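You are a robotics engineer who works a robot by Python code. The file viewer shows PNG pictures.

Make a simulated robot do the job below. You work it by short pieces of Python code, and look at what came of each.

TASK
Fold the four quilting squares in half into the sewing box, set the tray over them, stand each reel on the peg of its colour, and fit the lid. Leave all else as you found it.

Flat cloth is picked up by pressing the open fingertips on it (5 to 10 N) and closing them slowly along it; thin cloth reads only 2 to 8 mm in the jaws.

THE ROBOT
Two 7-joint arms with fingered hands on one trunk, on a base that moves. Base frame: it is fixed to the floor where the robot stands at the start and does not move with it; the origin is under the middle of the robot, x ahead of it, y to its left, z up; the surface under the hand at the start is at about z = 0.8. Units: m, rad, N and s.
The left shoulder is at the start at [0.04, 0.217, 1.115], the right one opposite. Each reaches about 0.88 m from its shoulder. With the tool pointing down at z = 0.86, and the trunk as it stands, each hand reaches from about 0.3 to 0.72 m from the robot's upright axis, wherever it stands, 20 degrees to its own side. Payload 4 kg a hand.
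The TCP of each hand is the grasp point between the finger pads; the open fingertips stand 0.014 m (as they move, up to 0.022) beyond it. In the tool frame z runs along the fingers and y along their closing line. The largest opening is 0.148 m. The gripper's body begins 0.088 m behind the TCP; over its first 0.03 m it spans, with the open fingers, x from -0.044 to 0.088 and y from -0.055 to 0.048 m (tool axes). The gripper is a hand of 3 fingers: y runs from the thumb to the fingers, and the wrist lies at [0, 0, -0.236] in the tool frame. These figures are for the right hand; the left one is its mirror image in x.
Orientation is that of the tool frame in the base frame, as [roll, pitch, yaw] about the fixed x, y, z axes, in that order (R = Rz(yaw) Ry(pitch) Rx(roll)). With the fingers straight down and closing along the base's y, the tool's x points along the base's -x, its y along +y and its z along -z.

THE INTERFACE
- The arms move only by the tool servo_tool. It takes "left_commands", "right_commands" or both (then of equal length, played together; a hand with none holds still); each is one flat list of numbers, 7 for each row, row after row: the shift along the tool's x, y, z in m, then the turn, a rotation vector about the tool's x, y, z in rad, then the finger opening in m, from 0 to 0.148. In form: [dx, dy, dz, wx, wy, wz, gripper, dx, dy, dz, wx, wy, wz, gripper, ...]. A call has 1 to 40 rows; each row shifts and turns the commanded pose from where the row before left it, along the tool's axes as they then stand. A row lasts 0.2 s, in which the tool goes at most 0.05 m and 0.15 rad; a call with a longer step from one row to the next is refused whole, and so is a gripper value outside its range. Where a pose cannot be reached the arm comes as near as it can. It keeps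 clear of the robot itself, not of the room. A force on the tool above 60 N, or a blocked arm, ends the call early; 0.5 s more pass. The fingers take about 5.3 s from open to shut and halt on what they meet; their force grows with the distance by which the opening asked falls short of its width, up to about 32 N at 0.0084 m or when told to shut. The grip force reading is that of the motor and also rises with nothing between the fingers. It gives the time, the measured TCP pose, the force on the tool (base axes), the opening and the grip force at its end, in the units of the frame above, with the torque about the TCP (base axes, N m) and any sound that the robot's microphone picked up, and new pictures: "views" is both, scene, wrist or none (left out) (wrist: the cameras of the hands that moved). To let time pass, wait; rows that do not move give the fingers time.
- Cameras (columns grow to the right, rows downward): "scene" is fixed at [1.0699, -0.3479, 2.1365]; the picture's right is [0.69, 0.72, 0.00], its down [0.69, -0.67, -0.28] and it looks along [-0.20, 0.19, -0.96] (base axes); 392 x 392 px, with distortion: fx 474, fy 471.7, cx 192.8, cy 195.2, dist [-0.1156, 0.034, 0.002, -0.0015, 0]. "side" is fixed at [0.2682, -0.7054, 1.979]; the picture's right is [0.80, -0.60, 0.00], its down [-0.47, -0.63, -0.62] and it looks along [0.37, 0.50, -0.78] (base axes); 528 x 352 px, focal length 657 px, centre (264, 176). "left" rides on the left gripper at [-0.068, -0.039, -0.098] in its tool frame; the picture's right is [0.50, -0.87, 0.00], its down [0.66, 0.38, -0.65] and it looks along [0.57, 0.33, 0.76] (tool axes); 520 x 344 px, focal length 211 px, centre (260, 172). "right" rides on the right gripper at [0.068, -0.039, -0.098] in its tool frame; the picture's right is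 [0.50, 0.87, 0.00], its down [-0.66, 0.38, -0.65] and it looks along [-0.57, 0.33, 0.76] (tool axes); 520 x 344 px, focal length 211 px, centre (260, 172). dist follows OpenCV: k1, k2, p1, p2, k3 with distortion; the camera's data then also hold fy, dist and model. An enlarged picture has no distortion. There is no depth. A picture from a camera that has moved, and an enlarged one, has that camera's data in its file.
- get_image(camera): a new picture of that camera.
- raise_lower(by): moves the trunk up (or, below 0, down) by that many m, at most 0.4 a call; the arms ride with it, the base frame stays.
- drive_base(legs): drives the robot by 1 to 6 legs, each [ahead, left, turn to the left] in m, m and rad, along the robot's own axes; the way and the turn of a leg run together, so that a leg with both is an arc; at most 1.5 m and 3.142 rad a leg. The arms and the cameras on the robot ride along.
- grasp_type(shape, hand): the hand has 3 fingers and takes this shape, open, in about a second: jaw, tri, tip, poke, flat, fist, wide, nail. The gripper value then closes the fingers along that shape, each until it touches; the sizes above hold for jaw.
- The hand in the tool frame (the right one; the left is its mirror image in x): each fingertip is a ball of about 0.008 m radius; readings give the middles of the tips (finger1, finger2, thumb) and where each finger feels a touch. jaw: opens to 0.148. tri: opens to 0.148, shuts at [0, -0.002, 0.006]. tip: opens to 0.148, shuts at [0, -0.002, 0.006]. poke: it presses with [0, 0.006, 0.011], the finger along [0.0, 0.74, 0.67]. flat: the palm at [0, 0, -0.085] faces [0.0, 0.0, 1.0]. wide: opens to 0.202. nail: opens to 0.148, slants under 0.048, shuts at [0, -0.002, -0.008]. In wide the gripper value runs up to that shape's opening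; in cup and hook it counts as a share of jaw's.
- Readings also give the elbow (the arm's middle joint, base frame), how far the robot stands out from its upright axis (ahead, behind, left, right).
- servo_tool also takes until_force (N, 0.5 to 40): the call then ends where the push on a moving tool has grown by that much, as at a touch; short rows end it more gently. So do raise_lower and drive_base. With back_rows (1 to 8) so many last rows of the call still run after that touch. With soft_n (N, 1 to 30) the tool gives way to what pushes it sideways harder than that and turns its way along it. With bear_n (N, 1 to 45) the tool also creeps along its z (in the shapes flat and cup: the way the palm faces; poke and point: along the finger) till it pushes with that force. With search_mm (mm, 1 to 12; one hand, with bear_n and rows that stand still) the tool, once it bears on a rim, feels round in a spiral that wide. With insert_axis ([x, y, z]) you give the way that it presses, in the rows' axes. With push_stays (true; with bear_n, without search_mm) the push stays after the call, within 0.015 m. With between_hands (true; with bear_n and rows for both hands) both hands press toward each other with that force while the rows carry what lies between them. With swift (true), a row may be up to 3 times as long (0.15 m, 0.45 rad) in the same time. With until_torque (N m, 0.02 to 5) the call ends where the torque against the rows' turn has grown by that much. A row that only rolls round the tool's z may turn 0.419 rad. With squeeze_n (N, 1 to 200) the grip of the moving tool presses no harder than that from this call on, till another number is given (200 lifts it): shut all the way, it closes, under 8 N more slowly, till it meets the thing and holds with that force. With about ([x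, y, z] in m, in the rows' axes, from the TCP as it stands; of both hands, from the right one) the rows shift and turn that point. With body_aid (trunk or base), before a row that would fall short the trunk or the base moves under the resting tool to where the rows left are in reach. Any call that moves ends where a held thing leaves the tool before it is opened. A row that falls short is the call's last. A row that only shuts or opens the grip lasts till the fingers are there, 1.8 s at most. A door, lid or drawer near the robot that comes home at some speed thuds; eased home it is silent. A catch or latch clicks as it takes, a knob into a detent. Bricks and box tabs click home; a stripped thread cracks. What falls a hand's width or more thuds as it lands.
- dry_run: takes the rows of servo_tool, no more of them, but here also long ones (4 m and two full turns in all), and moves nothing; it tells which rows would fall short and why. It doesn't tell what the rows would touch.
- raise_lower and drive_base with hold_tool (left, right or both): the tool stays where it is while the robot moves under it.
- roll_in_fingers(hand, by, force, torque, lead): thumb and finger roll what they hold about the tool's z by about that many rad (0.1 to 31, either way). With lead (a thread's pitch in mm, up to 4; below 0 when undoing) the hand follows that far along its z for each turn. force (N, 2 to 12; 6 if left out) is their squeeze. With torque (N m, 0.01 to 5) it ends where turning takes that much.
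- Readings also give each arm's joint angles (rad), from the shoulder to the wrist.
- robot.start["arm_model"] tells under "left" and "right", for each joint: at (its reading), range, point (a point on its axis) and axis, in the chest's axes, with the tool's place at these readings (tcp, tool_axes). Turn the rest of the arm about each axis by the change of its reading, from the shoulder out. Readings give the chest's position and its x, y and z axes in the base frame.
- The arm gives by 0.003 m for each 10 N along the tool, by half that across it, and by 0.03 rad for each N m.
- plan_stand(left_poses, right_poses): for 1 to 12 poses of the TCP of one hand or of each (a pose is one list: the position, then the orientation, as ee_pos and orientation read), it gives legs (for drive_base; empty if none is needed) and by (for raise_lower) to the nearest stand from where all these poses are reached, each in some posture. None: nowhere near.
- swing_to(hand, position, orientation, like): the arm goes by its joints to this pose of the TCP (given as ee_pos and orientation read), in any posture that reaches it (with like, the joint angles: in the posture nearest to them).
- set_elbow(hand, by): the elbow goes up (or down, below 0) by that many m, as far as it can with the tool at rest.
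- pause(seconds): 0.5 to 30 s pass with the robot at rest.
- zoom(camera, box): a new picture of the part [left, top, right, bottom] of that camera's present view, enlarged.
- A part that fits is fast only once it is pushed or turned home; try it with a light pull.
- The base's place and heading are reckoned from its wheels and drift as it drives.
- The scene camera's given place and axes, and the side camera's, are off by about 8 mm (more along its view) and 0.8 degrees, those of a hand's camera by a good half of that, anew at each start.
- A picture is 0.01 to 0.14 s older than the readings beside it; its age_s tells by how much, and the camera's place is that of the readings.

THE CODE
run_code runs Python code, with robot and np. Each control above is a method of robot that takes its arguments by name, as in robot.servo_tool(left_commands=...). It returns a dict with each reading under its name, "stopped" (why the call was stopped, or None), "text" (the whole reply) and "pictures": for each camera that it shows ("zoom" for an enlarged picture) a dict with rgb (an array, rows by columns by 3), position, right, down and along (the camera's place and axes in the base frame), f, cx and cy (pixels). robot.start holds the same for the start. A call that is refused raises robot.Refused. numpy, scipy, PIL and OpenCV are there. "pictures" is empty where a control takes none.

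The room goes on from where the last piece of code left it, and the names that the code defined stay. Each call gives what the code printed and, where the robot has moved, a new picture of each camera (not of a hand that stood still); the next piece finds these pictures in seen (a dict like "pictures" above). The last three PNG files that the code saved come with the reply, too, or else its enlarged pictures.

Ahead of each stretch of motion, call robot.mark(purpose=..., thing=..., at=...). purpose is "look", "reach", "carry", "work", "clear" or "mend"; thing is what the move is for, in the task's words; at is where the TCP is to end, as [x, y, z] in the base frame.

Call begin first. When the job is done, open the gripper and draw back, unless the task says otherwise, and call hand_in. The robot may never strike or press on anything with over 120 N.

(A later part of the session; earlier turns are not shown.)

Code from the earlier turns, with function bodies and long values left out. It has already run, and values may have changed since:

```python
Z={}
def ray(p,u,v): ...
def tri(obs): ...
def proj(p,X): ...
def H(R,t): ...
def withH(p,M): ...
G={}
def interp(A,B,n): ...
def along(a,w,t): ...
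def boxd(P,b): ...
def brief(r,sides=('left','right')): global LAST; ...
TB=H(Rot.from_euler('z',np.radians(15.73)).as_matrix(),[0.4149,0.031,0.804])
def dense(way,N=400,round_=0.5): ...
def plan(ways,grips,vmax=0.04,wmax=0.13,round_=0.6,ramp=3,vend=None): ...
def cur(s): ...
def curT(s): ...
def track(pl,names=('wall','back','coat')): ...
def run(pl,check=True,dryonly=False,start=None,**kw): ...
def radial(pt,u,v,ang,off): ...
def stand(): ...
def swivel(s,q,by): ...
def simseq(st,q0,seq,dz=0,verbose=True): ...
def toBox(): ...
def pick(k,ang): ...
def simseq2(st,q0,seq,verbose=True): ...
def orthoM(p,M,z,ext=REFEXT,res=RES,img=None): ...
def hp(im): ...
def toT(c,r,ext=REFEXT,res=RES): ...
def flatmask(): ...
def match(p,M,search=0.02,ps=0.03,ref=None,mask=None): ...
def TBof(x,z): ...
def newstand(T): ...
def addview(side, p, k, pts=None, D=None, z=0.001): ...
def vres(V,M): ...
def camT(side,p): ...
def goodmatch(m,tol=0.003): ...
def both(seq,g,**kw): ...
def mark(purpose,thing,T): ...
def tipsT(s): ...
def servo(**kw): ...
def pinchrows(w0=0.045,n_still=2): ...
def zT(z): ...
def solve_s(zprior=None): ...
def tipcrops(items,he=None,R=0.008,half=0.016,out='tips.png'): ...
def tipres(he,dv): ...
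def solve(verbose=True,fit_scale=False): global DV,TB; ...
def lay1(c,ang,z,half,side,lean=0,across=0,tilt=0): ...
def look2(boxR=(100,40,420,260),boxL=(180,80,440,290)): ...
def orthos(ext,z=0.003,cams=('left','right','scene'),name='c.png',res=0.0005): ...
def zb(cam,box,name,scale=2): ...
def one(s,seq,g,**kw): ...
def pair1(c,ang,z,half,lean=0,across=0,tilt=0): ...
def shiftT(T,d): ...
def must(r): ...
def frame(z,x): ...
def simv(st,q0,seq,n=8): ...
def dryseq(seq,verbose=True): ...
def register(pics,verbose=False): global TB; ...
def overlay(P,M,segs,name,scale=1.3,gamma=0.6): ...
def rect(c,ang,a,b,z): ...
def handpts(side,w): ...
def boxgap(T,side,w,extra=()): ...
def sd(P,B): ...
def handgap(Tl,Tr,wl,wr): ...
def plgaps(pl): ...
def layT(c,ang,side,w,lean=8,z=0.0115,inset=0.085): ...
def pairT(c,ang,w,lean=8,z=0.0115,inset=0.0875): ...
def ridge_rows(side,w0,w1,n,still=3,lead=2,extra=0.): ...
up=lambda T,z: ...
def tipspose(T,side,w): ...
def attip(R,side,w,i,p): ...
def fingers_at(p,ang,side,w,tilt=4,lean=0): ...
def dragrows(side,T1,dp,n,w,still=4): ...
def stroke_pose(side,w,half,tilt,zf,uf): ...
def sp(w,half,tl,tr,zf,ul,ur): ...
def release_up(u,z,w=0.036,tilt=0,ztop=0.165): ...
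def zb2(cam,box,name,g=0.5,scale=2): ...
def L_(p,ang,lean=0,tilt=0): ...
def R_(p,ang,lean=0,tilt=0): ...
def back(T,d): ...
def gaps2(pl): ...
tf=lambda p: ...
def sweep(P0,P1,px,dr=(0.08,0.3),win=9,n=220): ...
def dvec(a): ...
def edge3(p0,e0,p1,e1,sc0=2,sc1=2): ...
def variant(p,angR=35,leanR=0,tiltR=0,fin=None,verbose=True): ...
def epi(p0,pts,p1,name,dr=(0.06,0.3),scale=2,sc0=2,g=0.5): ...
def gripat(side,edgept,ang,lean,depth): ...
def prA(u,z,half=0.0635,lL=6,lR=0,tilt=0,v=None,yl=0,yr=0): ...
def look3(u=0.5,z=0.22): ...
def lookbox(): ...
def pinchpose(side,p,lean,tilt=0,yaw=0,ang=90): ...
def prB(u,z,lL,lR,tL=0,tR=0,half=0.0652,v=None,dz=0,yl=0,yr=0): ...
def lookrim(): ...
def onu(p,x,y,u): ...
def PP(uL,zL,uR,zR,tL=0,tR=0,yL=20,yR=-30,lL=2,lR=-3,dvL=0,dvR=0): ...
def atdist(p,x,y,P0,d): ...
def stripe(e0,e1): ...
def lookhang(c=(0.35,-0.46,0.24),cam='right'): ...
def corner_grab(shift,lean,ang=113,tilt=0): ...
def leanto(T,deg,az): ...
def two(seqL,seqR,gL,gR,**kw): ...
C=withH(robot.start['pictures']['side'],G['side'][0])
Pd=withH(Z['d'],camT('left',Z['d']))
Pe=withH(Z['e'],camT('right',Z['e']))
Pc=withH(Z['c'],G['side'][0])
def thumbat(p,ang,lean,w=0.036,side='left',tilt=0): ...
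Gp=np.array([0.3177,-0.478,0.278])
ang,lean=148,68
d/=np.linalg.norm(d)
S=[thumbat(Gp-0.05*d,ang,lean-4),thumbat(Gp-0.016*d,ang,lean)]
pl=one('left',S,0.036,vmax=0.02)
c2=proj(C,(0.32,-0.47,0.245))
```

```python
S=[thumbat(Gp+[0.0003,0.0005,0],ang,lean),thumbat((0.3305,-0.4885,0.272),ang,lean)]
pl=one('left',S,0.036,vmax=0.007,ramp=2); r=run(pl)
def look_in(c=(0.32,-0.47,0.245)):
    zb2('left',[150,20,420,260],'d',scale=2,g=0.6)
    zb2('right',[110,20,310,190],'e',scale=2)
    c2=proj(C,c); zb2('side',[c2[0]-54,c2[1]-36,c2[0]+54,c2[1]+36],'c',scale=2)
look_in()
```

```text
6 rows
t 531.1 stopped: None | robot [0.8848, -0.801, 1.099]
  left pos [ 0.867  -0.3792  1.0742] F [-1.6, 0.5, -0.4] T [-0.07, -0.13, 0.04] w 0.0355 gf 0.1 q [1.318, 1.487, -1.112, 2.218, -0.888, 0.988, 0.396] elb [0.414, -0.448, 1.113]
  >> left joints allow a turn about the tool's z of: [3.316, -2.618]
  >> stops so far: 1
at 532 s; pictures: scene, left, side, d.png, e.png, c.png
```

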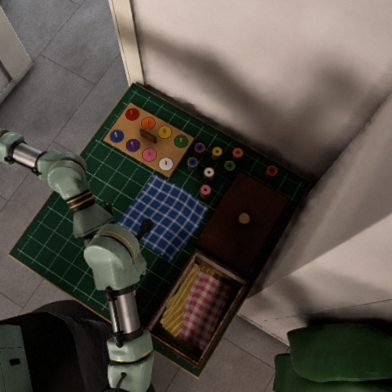

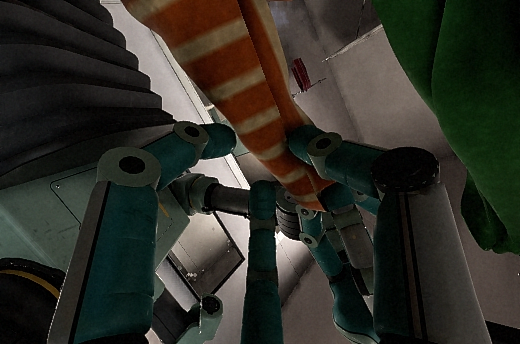

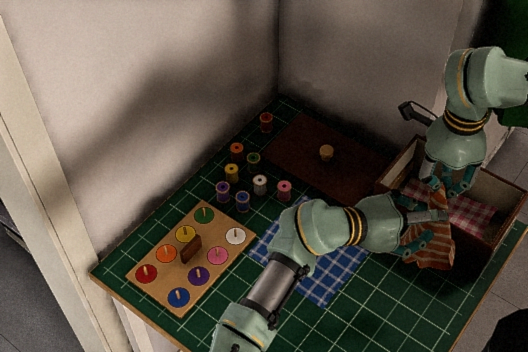

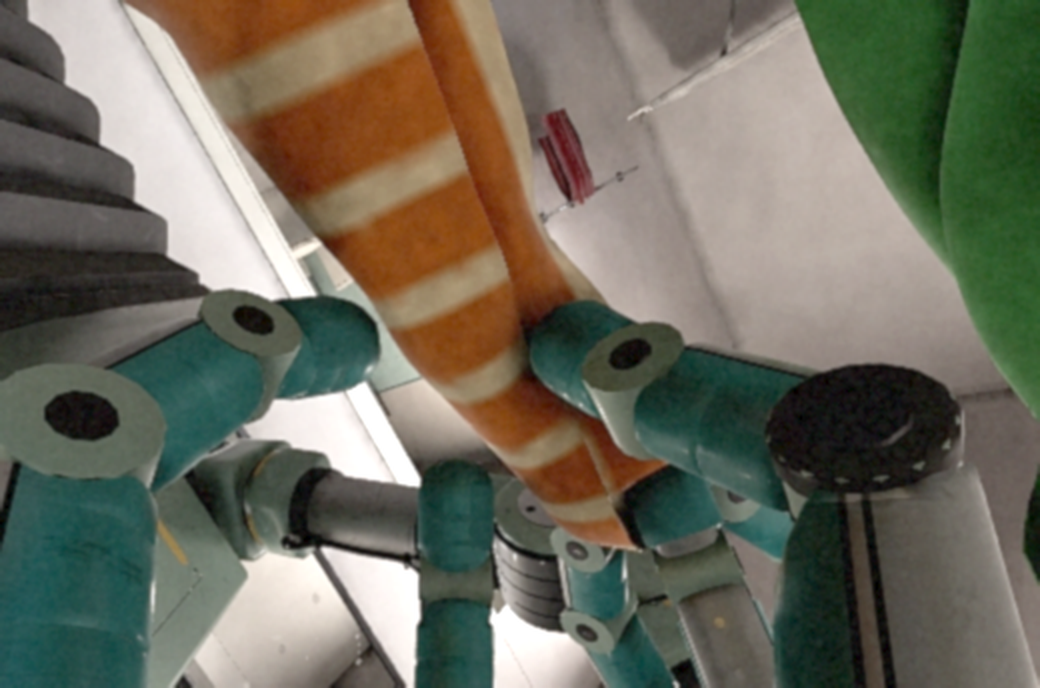

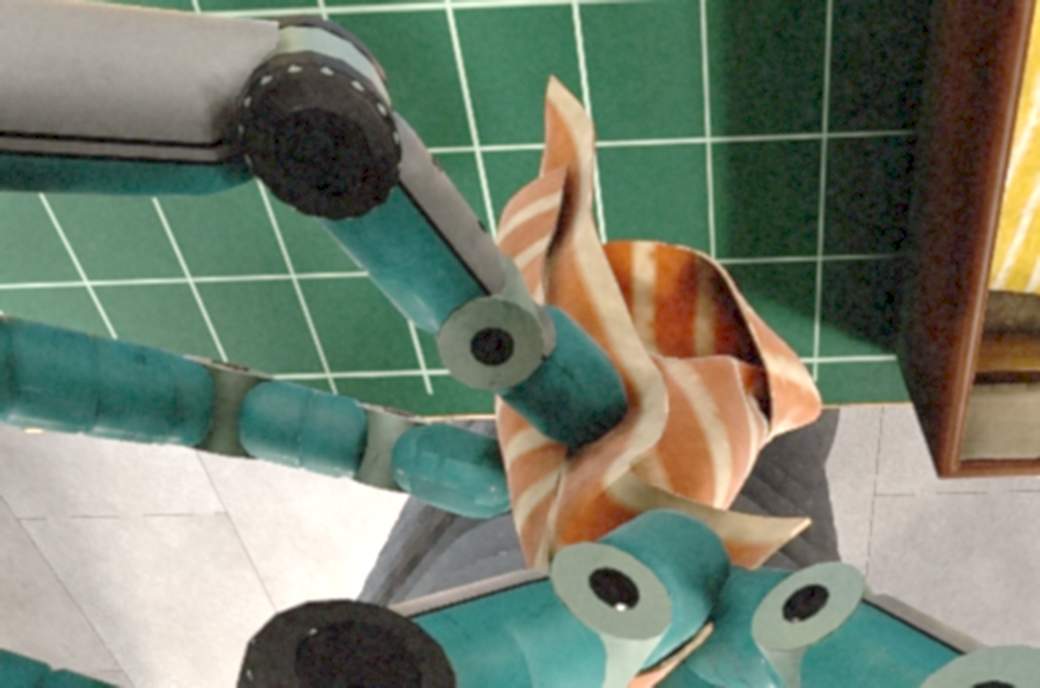

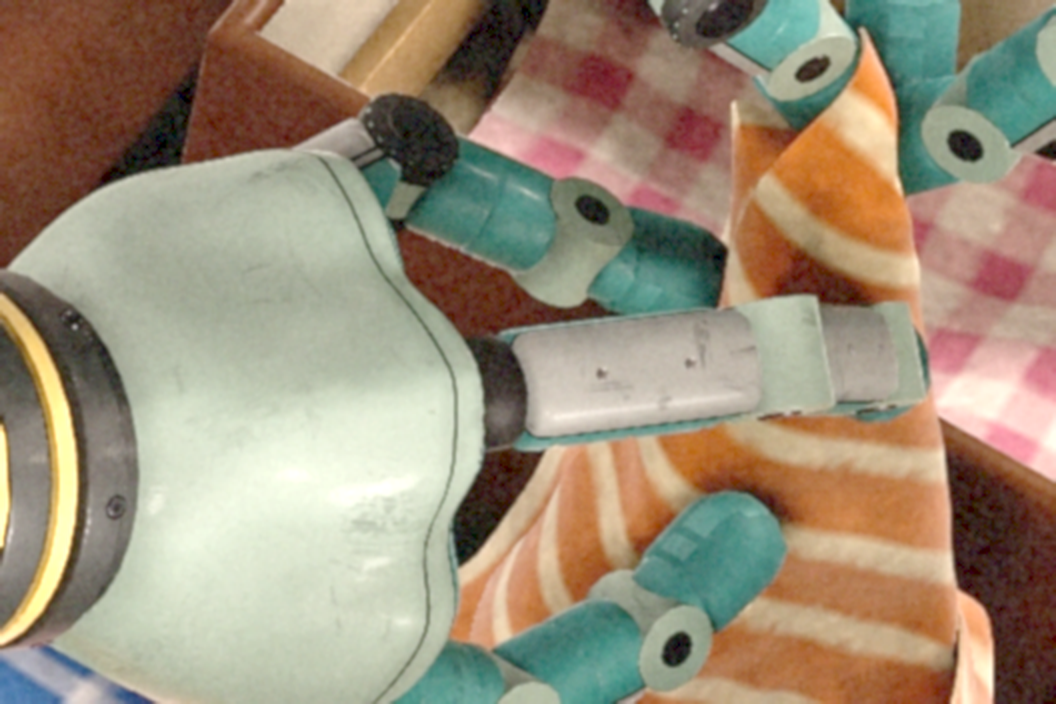

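```python
Tn=thumbat((0.3355,-0.4785,0.273),ang,lean,w=0.058)
pl=one('left',[Tn],[0.036,0.058],vmax=0.002,ramp=1)
pl={'left':(list(interp(cur('left'),TB@Tn,5)),list(np.linspace(0.036,0.058,6)[1:]))}
gaps2(pl); r=run(pl); look_in()
```

```text
arm gap 0.023 hand gap 0.0254 box {'left': (0.1782, '-u')} room {'left': {'coat': 0.419, 'back': 0.336, 'wall': 0.355}} rows 5
5 rows
t 536.1 stopped: None | robot [0.8848, -0.801, 1.099]
  left pos [ 0.8668 -0.378   1.0752] F [-1.8, 0.1, -0.5] T [-0.05, -0.16, 0.12] w 0.0562 gf 0.0 q [1.319, 1.485, -1.11, 2.213, -0.888, 0.993, 0.394] elb [0.414, -0.448, 1.113]
  >> left joints allow a turn about the tool's z of: [3.316, -2.618]
  >> stops so far: 1
at 536 s; pictures: scene, left, side, d.png, e.png, c.png
```

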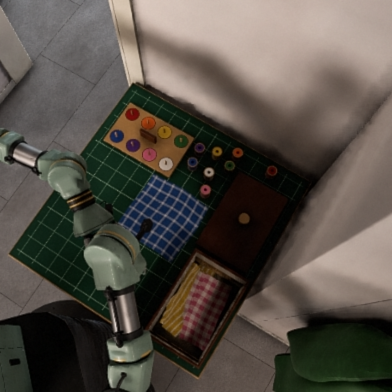

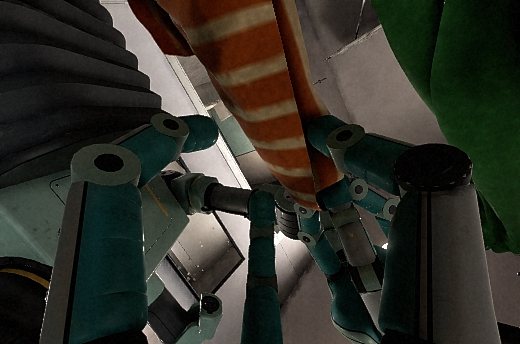

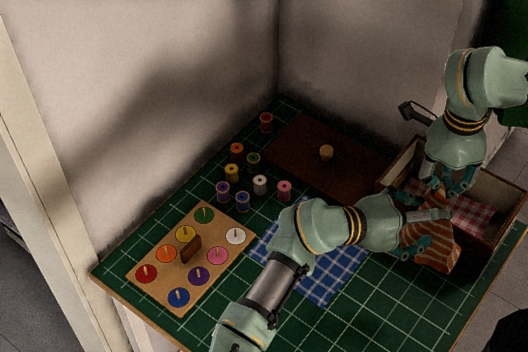

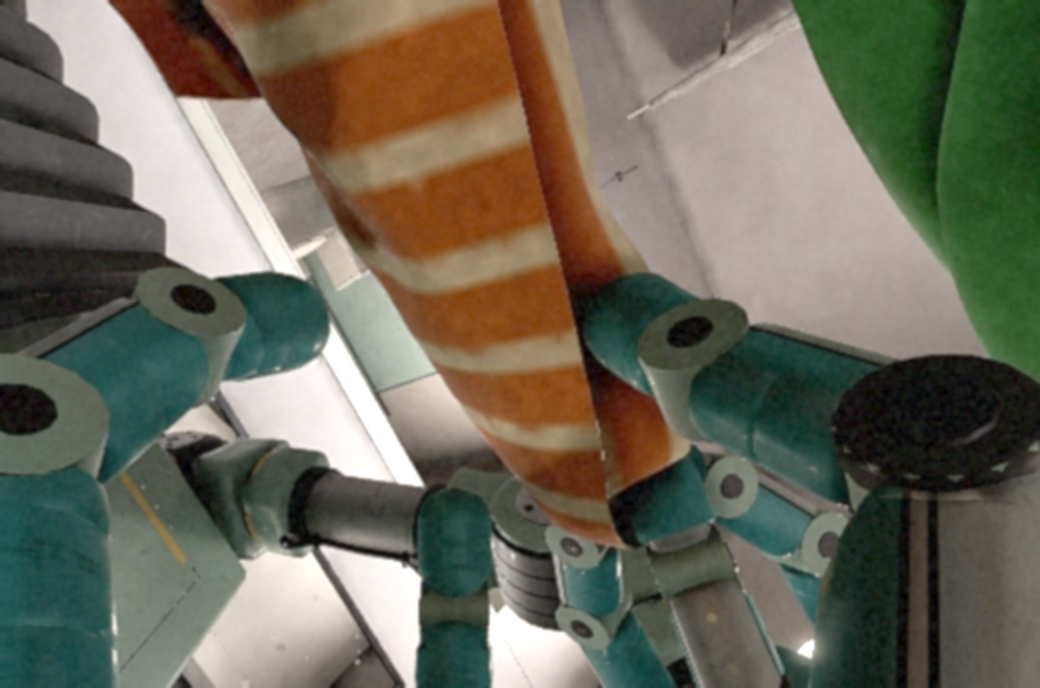

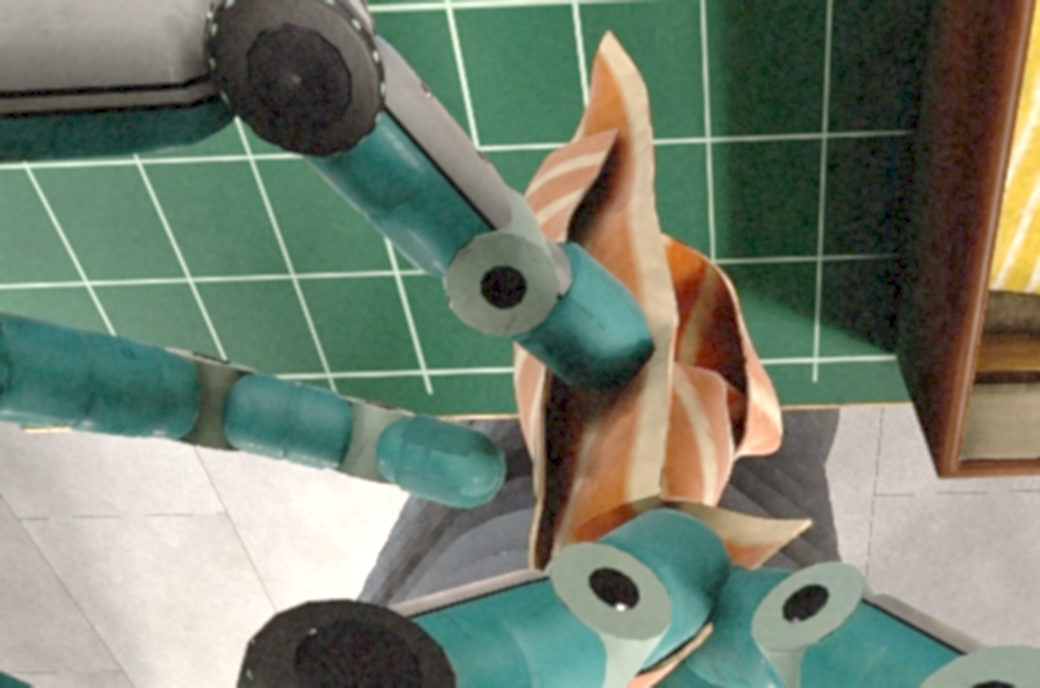

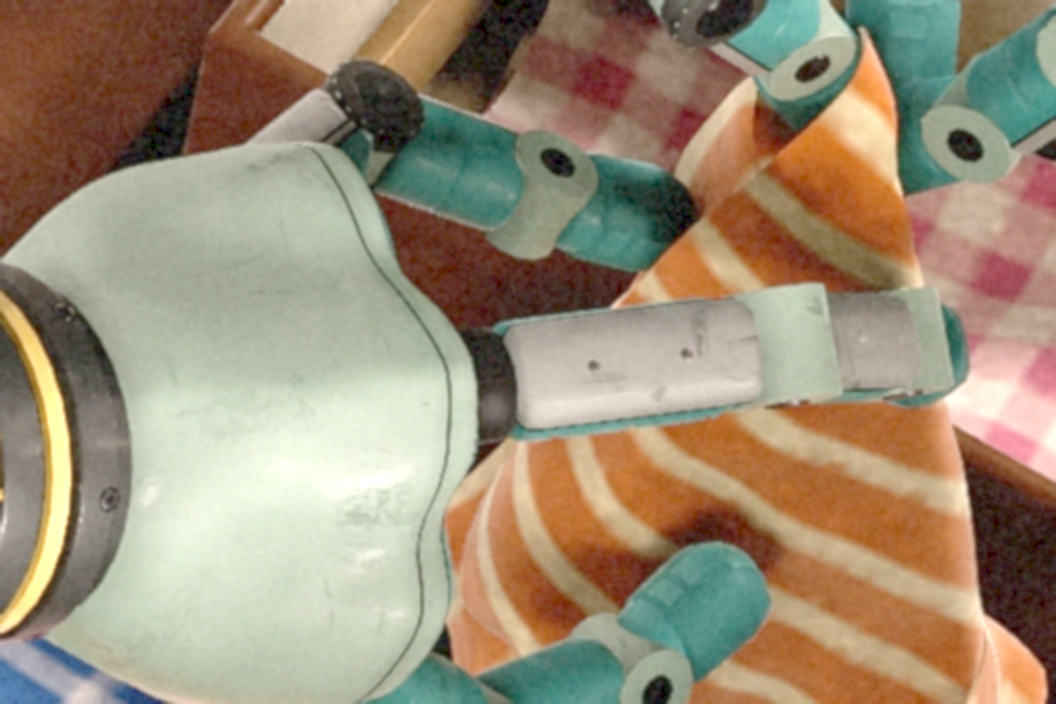

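```python
def pics3():
    global Pd,Pe,Pc
    Pd=withH(Z['d'],camT('left',Z['d'])); Pe=withH(Z['e'],camT('right',Z['e'])); Pc=withH(Z['c'],G['side'][0])
pics3()
E2=edge3(Pc,[(615,305),(650,265),(700,215),(760,172),(810,125)],Pd,[(500,0),(525,130),(555,260),(580,350),(600,440),(612,530)])
Tl=curT('left'); print(np.round((E2-Tl[:3,3])@Tl[:3,:3],4)); print(np.round((tipsT('left')-Tl[:3,3])@Tl[:3,:3],4))
E2b=edge3(Pe,[(617,130),(595,180),(572,215),(545,385),(535,500)],Pd,[(470,-200),(500,0),(525,130),(555,260),(580,350),(600,440),(612,530)])
```

```text
[615. 305.] [570. 312.] [ 0.3247 -0.481   0.2635] 0.0001
[650. 265.] [588. 388.] [ 0.3252 -0.4846  0.2781] 0.0
[700. 215.] [604. 474.] [ 0.3256 -0.4901  0.2969] 0.0
[760. 172.] [612. 530.] [ 0.3279 -0.4969  0.3123] 0.0
[810. 125.] [612. 530.] [ 0.3356 -0.5016  0.3181] 0.0019
[[-0.0115 -0.0286  0.002 ]
 [ 0.0029 -0.0258 -0.0013]
 [ 0.0215 -0.0213 -0.0053]
 [ 0.0379 -0.0168 -0.006 ]
 [ 0.0467 -0.0169  0.0002]]
[[-0.0304  0.0191  0.0064]
 [ 0.0312  0.0177  0.0062]
 [-0.0001 -0.0372  0.0057]]
[617. 130.] [ 470. -200.] [ 0.3327 -0.4644  0.1928] 0.0023
[595. 180.] [488. -83.] [ 0.3292 -0.4691  0.2064] 0.0
[572. 215.] [507.  38.] [ 0.3258 -0.4719  0.2216] 0.0001
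[545. 385.] [584. 369.] [ 0.3265 -0.4846  0.2747] 0.0001
[535. 500.] [605. 478.] [ 0.3275 -0.4922  0.2989] 0.0
at 536 s; pictures: none, as the robot has not moved
```

```python
S=[thumbat((0.3345,-0.488,0.270),ang,lean,w=0.058),thumbat((0.327,-0.493,0.255),ang-5,lean,w=0.056),thumbat((0.317,-0.489,0.232),ang-14,lean,w=0.05)]
pl=one('left',S,[0.058,0.058,0.056,0.05],vmax=0.008,ramp=2); gaps2(pl); r=run(pl); look_in((0.32,-0.47,0.23))
```

```text
arm gap 0.024 hand gap 0.027 box {'left': (0.1591, '-u')} room {'left': {'coat': 0.419, 'back': 0.338, 'wall': 0.321}} rows 8
8 rows
t 538.4 stopped: None | robot [0.8848, -0.801, 1.099]
  left pos [ 0.8462 -0.3859  1.0351] F [-0.8, 0.1, 0.3] T [0.01, 0.02, 0.09] w 0.0498 gf 0.1 q [1.316, 1.438, -1.243, 2.072, -0.846, 1.269, -0.028] elb [0.425, -0.434, 1.105]
  >> left joints allow a turn about the tool's z of: [2.967, -2.967]
  >> stops so far: 1
at 539 s; pictures: scene, left, side, d.png, e.png, c.png
```

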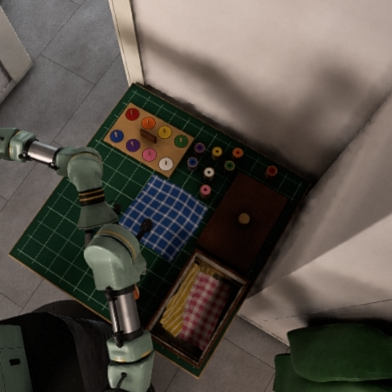

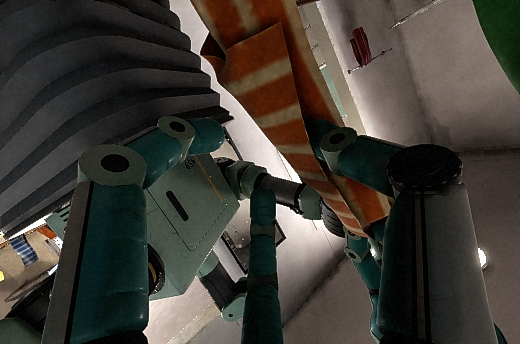

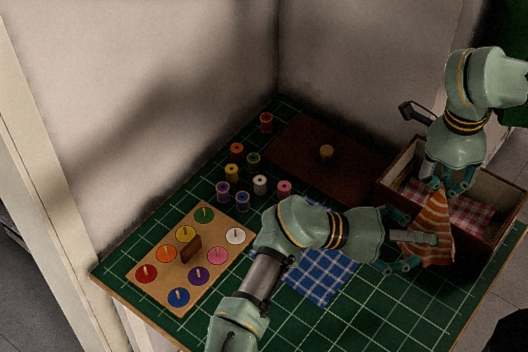

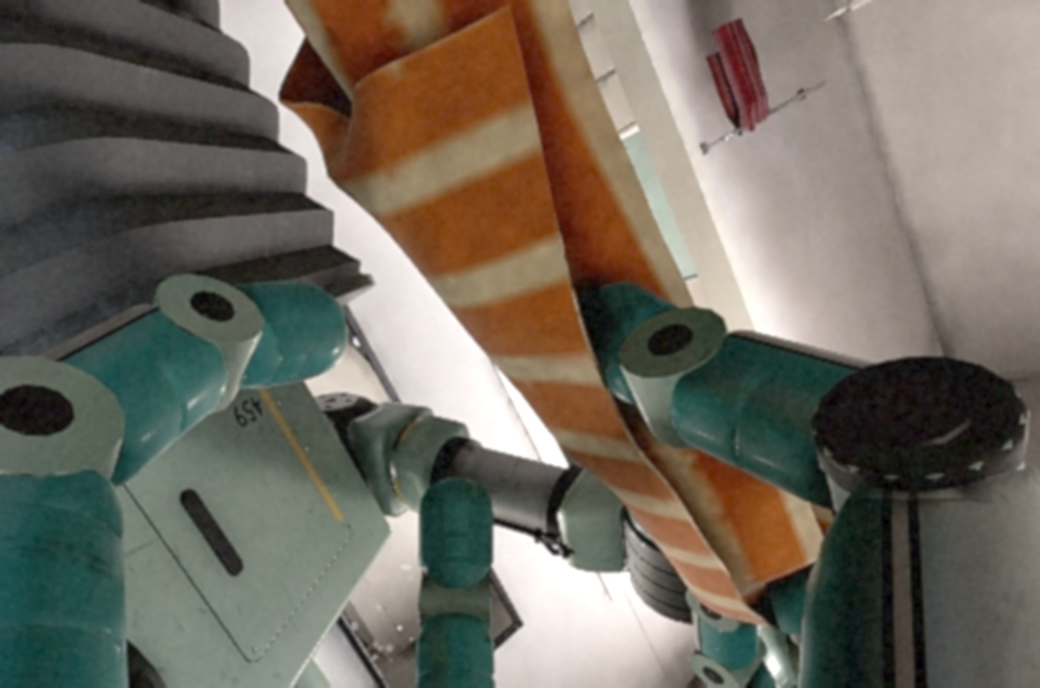

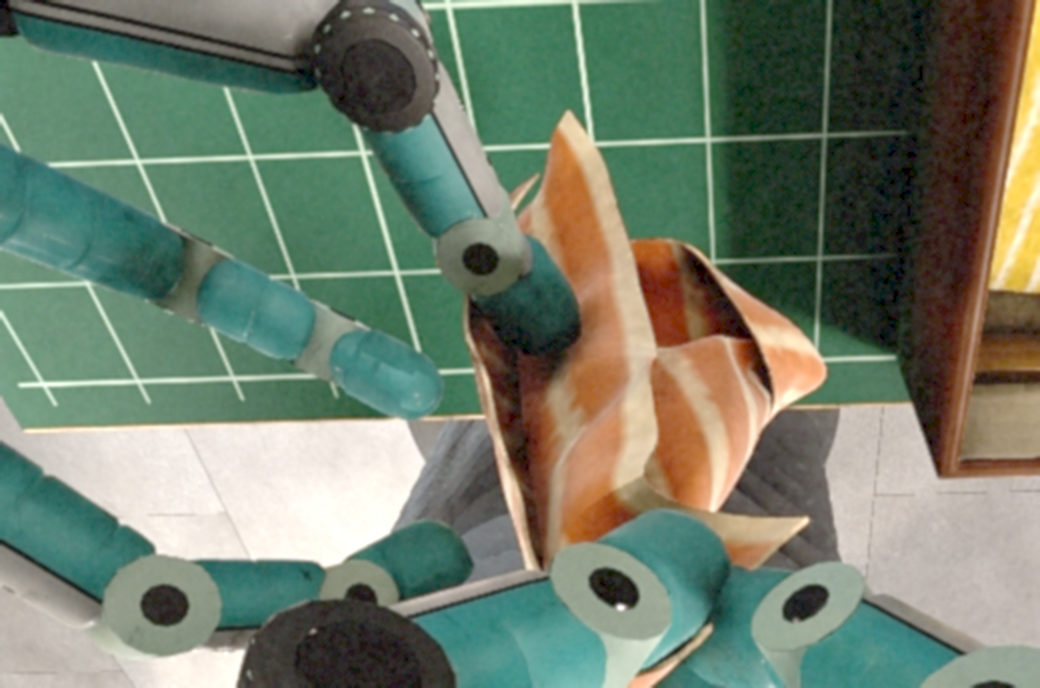

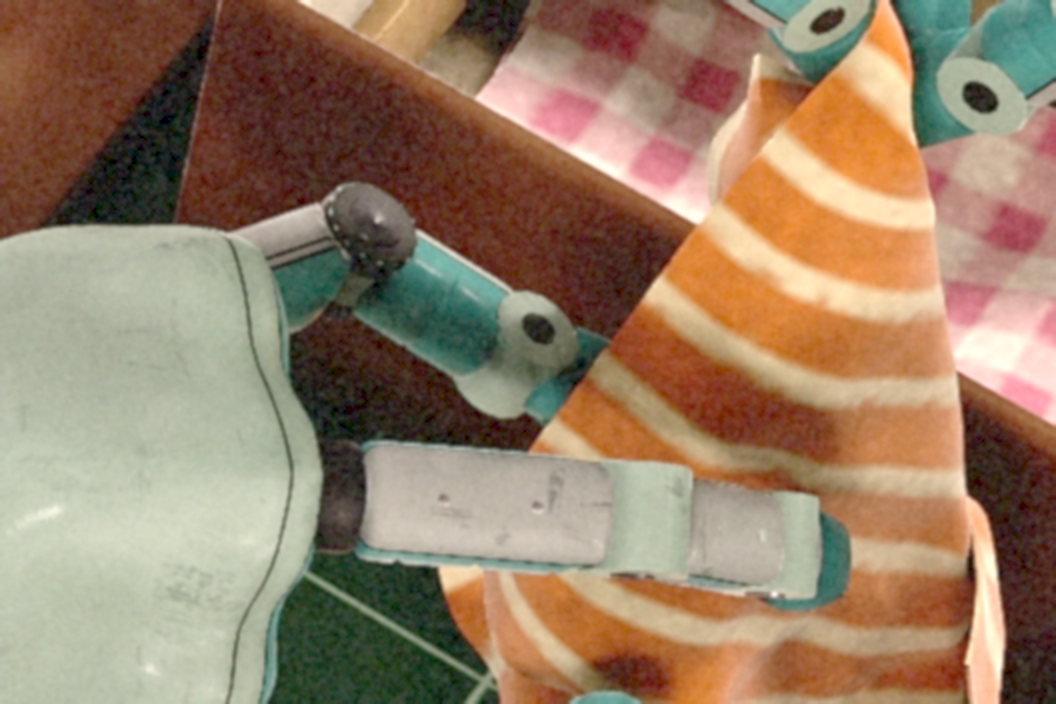

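```python
pics3()
K2,res=tri([(Pd,510/2,5/2),(Pe,538/2,175/2)]); Tl=curT('left'); print(K2,res,np.round((K2-Tl[:3,3])@Tl[:3,:3],4))
E2=edge3(Pc,[(535,445),(570,395),(610,345),(650,290),(715,205)],Pd,[(510,5),(535,115),(560,230),(580,320),(605,385),(640,450),(690,520),(740,595)])
print(np.round((E2-Tl[:3,3])@Tl[:3,:3],4)); print(np.round((tipsT('left')-Tl[:3,3])@Tl[:3,:3],4),tipsT('left')[2])
print('K4',tri([(Pe,570/2,110/2),(Pd,480/2,-230/2)]))
```

```text
[ 0.3111 -0.4742  0.179 ] [0.0, 0.0] [-0.0554 -0.0394  0.0122]
[535. 445.] [589. 344.] [ 0.3045 -0.4806  0.2286] 0.0
[570. 395.] [622. 418.] [ 0.3069 -0.4833  0.2439] 0.0001
[610. 345.] [652. 468.] [ 0.311  -0.4863  0.2571] 0.0001
[650. 290.] [684. 511.] [ 0.3157 -0.4887  0.2706] 0.0001
[715. 205.] [723. 570.] [ 0.3228 -0.4929  0.2915] 0.0001
[[-0.0094 -0.0302 -0.0066]
 [ 0.0061 -0.03   -0.0091]
 [ 0.0202 -0.0309 -0.0095]
 [ 0.0346 -0.0326 -0.0099]
 [ 0.0569 -0.0348 -0.0105]]
[[-0.0282  0.0168  0.0062]
 [ 0.0283  0.0165  0.0054]
 [-0.     -0.0336  0.0059]] [ 0.3175 -0.4891  0.2326]
K4 (array([ 0.3162, -0.4662,  0.1547]), [0.0018, 0.0018])
at 539 s; pictures: none, as the robot has not moved
```

```python
S=[thumbat((0.312,-0.489,0.214),124,lean,w=0.046),thumbat((0.306,-0.486,0.197),114,lean,w=0.042)]
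pl=one('left',S,[0.05,0.046,0.042],vmax=0.008,ramp=2); gaps2(pl); r=run(pl); look_in((0.31,-0.47,0.21))
```

```text
arm gap 0.071 hand gap 0.0674 box {'left': (0.1463, '-u')} room {'left': {'coat': 0.441, 'back': 0.353, 'wall': 0.265}} rows 7
7 rows
t 540.5 stopped: None | robot [0.8848, -0.801, 1.099]
  left pos [ 0.8301 -0.3732  0.9998] F [0.1, -0.2, 0.2] T [0.02, 0.06, 0.05] w 0.0413 gf 0.0 q [1.292, 1.246, -1.288, 1.785, -1.019, 1.768, -0.471] elb [0.473, -0.387, 1.083]
  >> left joints allow a turn about the tool's z of: [2.618, -3.665]
  >> stops so far: 1
at 541 s; pictures: scene, left, side, d.png, e.png, c.png
```

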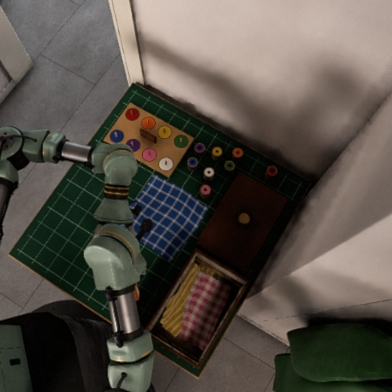

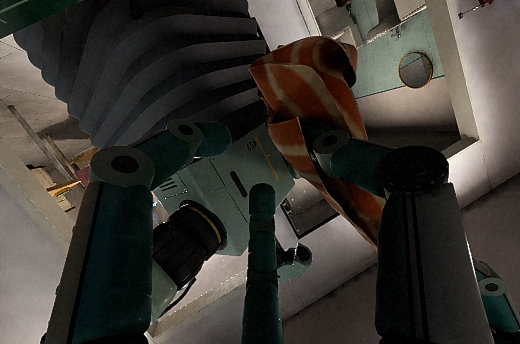

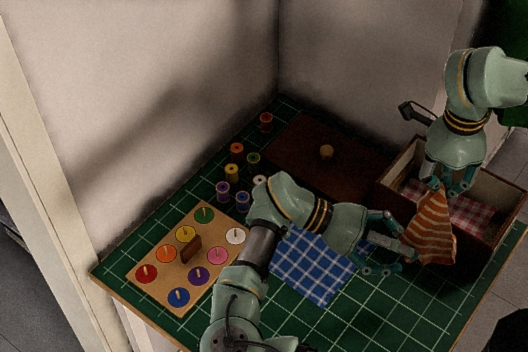

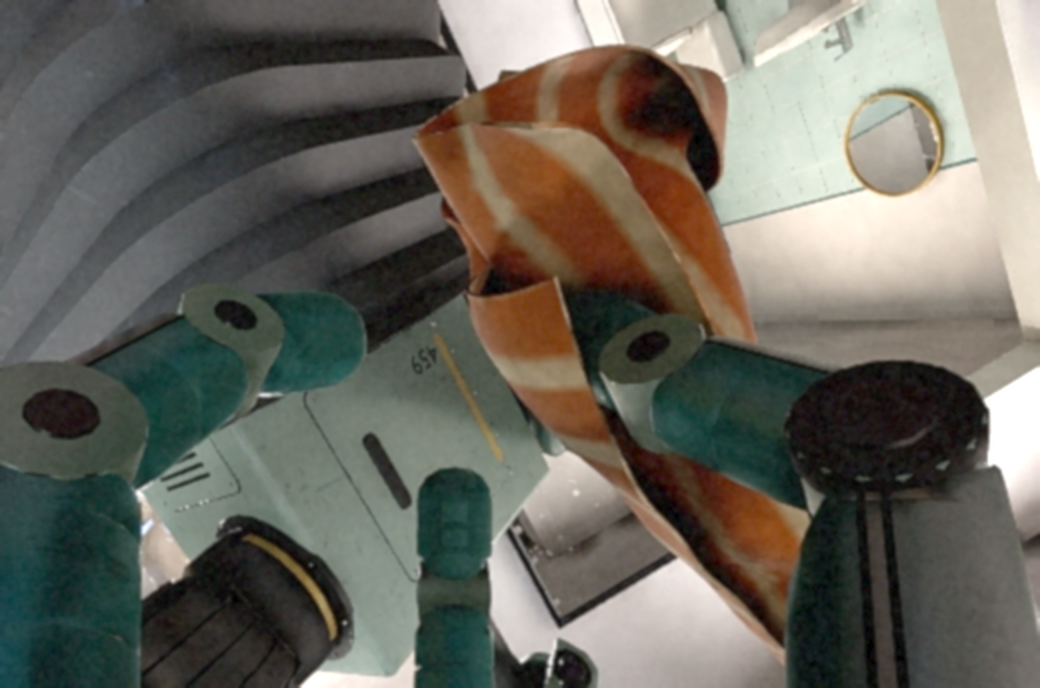

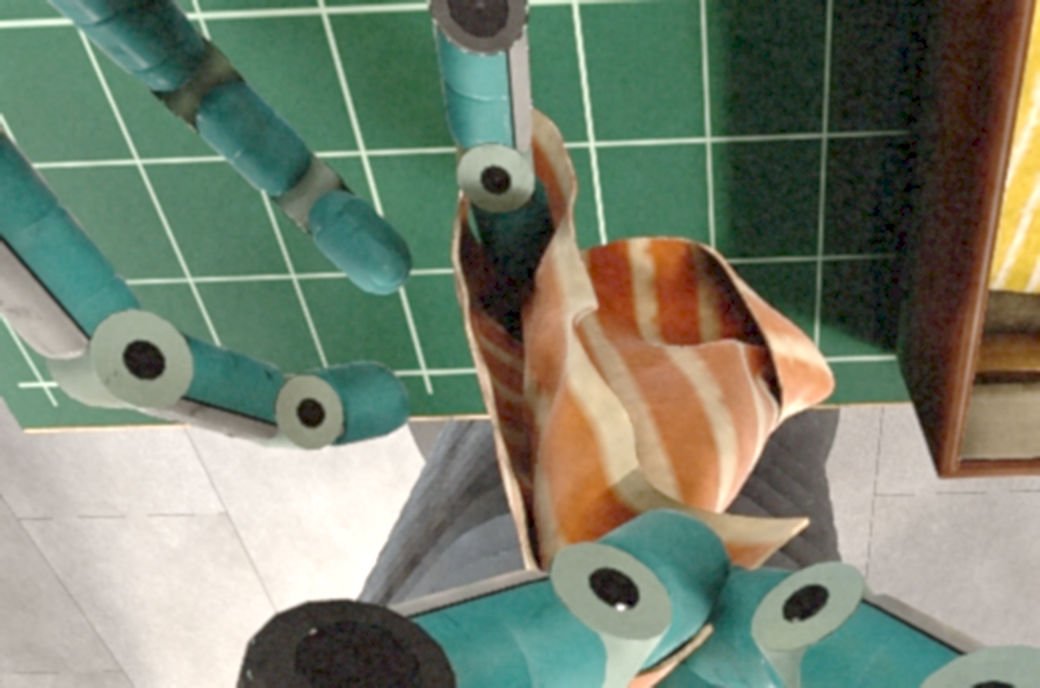

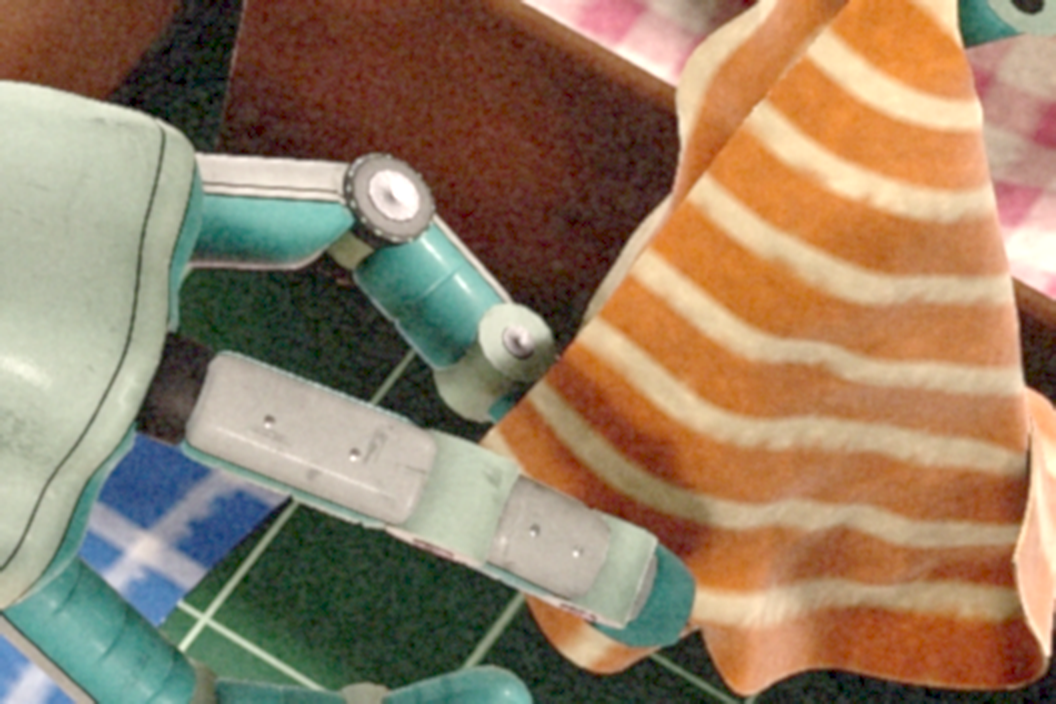

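```python
pics3(); Tl=curT('left')
E2=edge3(Pc,[(482,442),(530,390),(590,320),(640,255),(700,178)],Pd,[(558,278),(575,345),(600,410),(630,475),(680,540),(740,605),(785,655)])
print(np.round((E2-Tl[:3,3])@Tl[:3,:3],4)); print(np.round((tipsT('left')-Tl[:3,3])@Tl[:3,:3],4),tipsT('left')[2])
o,dr=ray(Pd,558/2,278/2); 
for s in (0.095,0.10,0.105,0.11): print(s,np.round((o+s*dr-Tl[:3,3])@Tl[:3,:3],4))
o,dr=ray(Pd,480/2,296/2)
for s in (0.11,0.12,0.13): print(s,np.round((o+s*dr-Tl[:3,3])@Tl[:3,:3],4))
```

```text
[482. 442.] [580. 359.] [ 0.2988 -0.47    0.1942] 0.0
[530. 390.] [620. 453.] [ 0.3001 -0.4754  0.2147] 0.0001
[590. 320.] [672. 529.] [ 0.3048 -0.4807  0.2365] 0.0001
[640. 255.] [712. 575.] [ 0.3102 -0.4843  0.2533] 0.0001
[700. 178.] [757. 624.] [ 0.3167 -0.4884  0.2731] 0.0001
[[-0.0092 -0.0284 -0.0086]
 [ 0.0119 -0.0273 -0.0111]
 [ 0.0347 -0.0295 -0.0129]
 [ 0.0523 -0.033  -0.014 ]
 [ 0.0731 -0.0372 -0.0154]]
[[-0.0259  0.0149  0.0064]
 [ 0.0243  0.0146  0.006 ]
 [ 0.     -0.0283  0.0059]] [ 0.3056 -0.4854  0.1974]
0.095 [-0.0243 -0.0308 -0.0087]
0.1 [-0.022  -0.0305 -0.0042]
0.105 [-0.0197 -0.0301  0.0002]
0.11 [-0.0175 -0.0297  0.0046]
0.11 [-0.0212 -0.0164  0.0045]
0.12 [-0.0169 -0.0145  0.0133]
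0.13 [-0.0127 -0.0125  0.0222]
at 541 s; pictures: none, as the robot has not moved
```

```python
rows=[]
for w in (0.036,0.030,0.024,0.018,0.0125): rows+=[-0.0005,-0.0018,0,0,0,0,w]
rows+=[0,0,0,0,0,0,0.0]*2
r=robot.servo_tool(left_commands=rows,squeeze_n=15); brief(r,('left',)); look_in((0.31,-0.47,0.21))
```

```text
t 543.4 stopped: None | robot [0.8848, -0.801, 1.099]
  left pos [ 0.8365 -0.367   0.997 ] F [-1.1, -0.6, 0.6] T [0.04, -0.03, 0.24] w 0.0 gf 15.3 q [1.292, 1.222, -1.29, 1.758, -1.028, 1.772, -0.473] elb [0.48, -0.381, 1.081]
  >> left joints allow a turn about the tool's z of: [2.618, -3.665]
  >> stops so far: 1
at 544 s; pictures: scene, left, side, d.png, e.png, c.png
```

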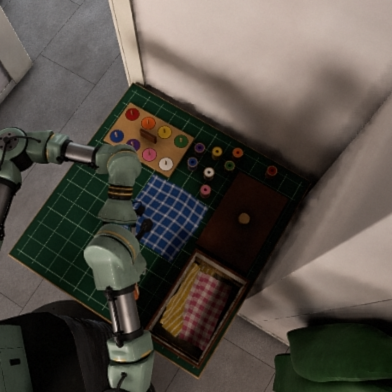

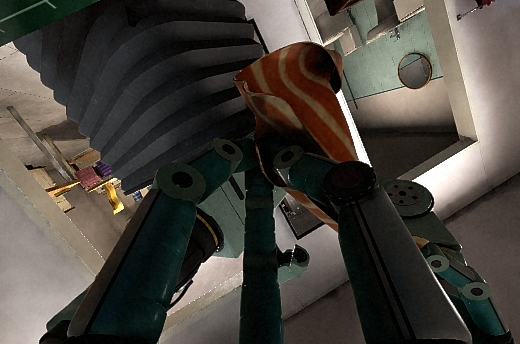

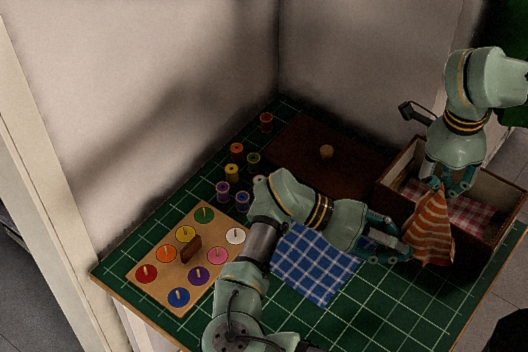

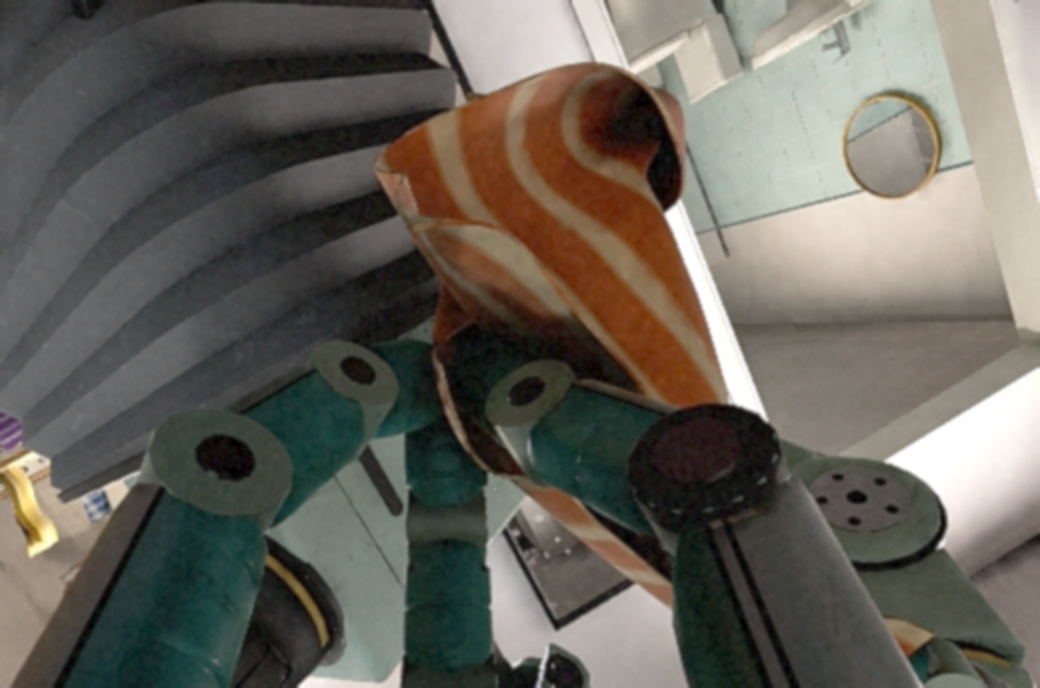

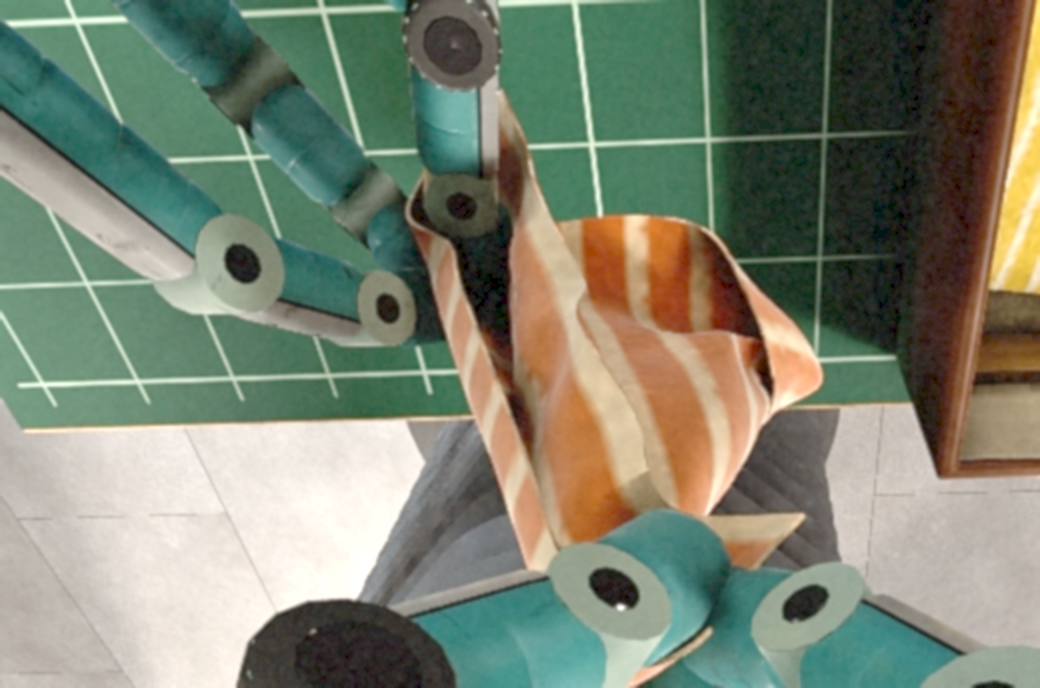

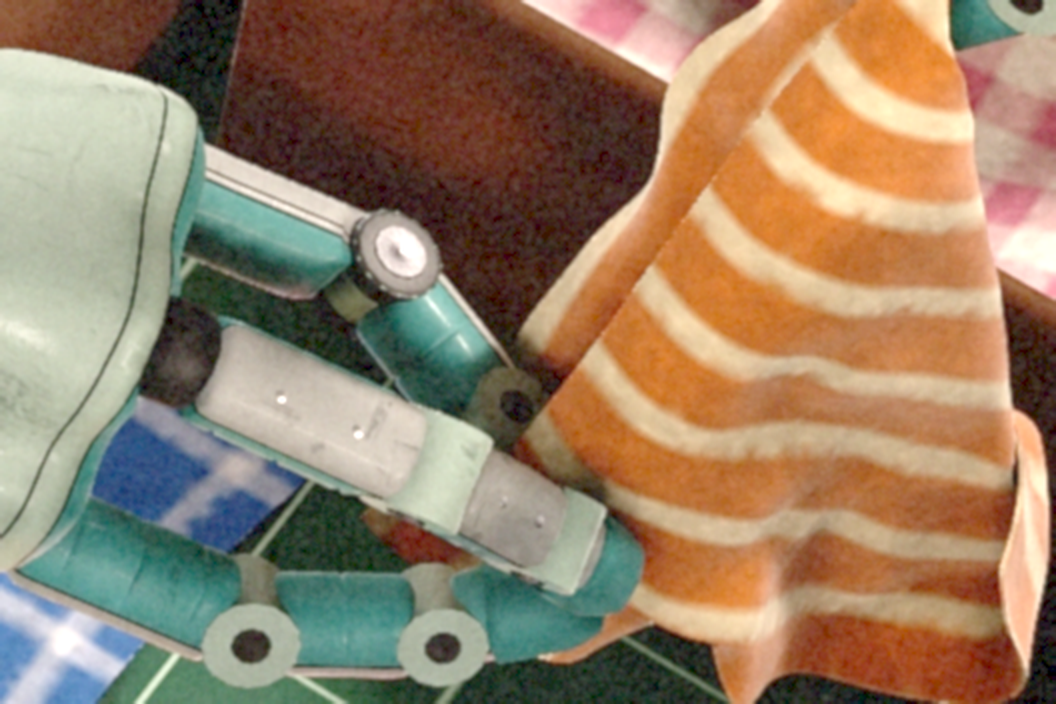

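```python
print(curT('left')[:3,3],curT('right')[:3,3],np.linalg.norm(curT('left')[:3,3]-curT('right')[:3,3]))
sL=[L_((0.275,-0.44,0.222),118,52),L_((0.29,-0.408,0.272),110,26),L_((0.335,-0.402,0.30),95,4)]
sR=[R_((0.353,-0.515,0.316),195,0),R_((0.349,-0.538,0.31),145,0),R_((0.345,-0.553,0.30),90,2)]
pl=two(sL,sR,0.0,0.0,vmax=0.02,wmax=0.12)
gaps2(pl); run(pl,dryonly=True)
d=[np.linalg.norm(a[:3,3]-b[:3,3]) for a,b in zip(pl['left'][0],pl['right'][0])]; print(np.round(d,3), track(pl))
```

```text
[ 0.2854 -0.4878  0.1967] [ 0.3548 -0.4994  0.3197] 0.14163449438607822
arm gap 0.019 hand gap 0.058 box {'left': (0.1487, '-u'), 'right': (0.1875, '-u')} room {'left': {'coat': 0.344, 'back': 0.237, 'wall': 0.244}, 'right': {'coat': 0.197, 'back': 0.225, 'wall': 0.439}} rows 24
DRY 24 rows: every row is in reach
[0.141 0.14  0.138 0.138 0.139 0.14  0.14  0.141 0.14  0.14  0.14  0.141 0.142 0.144 0.145 0.146 0.146 0.146 0.146 0.147 0.148 0.149 0.151 0.151] {'left': (array([ 2.06,  0.8 , -1.6 ,  1.64, -2.01,  2.36, -0.7 ]), array([ 0.07 , -0.396,  0.444]), {'wall': 0.244, 'back': 0.237, 'coat': 0.344}), 'right': (array([ 2.33, -0.15, -1.75,  1.45,  2.84, -1.67, -0.34]), array([ 0.512, -0.784,  0.557]), {'wall': 0.439, 'back': 0.225, 'coat': 0.197})}
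at 547 s; pictures: scene, side
```

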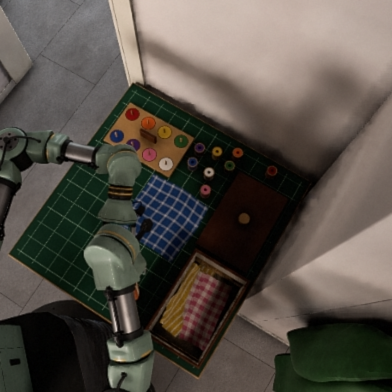

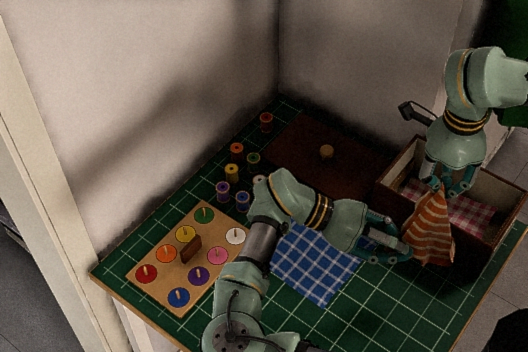

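```python
mark('carry','orange quilting square',sL[-1])
r=run(pl)
r=robot.pause(seconds=1.0)
def look2(c=(0.34,-0.478,0.2)):
    zb2('left',[60,0,460,265],'d',scale=2,g=0.6)
    zb2('right',[60,0,460,265],'e',scale=2)
    c2=proj(C,c); zb2('side',[c2[0]-90,c2[1]-60,c2[0]+90,c2[1]+60],'c',scale=2)
look2()
```

```text
24 rows
t 552.6 stopped: None | robot [0.8848, -0.801, 1.099]
  left pos [ 0.8614 -0.2714  1.1   ] F [-0.8, 0.1, 0.0] T [-0.01, -0.14, 0.02] w 0.0 gf 15.0 q [2.065, 0.803, -1.587, 1.655, -2.012, 2.37, -0.703] elb [0.604, -0.339, 1.245]
  right pos [ 0.9122 -0.4136  1.0998] F [-0.1, 0.7, 0.8] T [-0.13, 0.0, 0.0] w 0.0 gf 15.2 q [2.325, -0.147, -1.721, 1.471, 2.824, -1.682, -0.302] elb [1.14, -0.591, 1.356]
  >> left joints allow a turn about the tool's z of: [2.269, -4.014]
  >> right joints allow a turn about the tool's z of: [3.316, -3.491]
  >> stops so far: 1
at 554 s; pictures: scene, right, left, side, d.png, e.png, c.png
```

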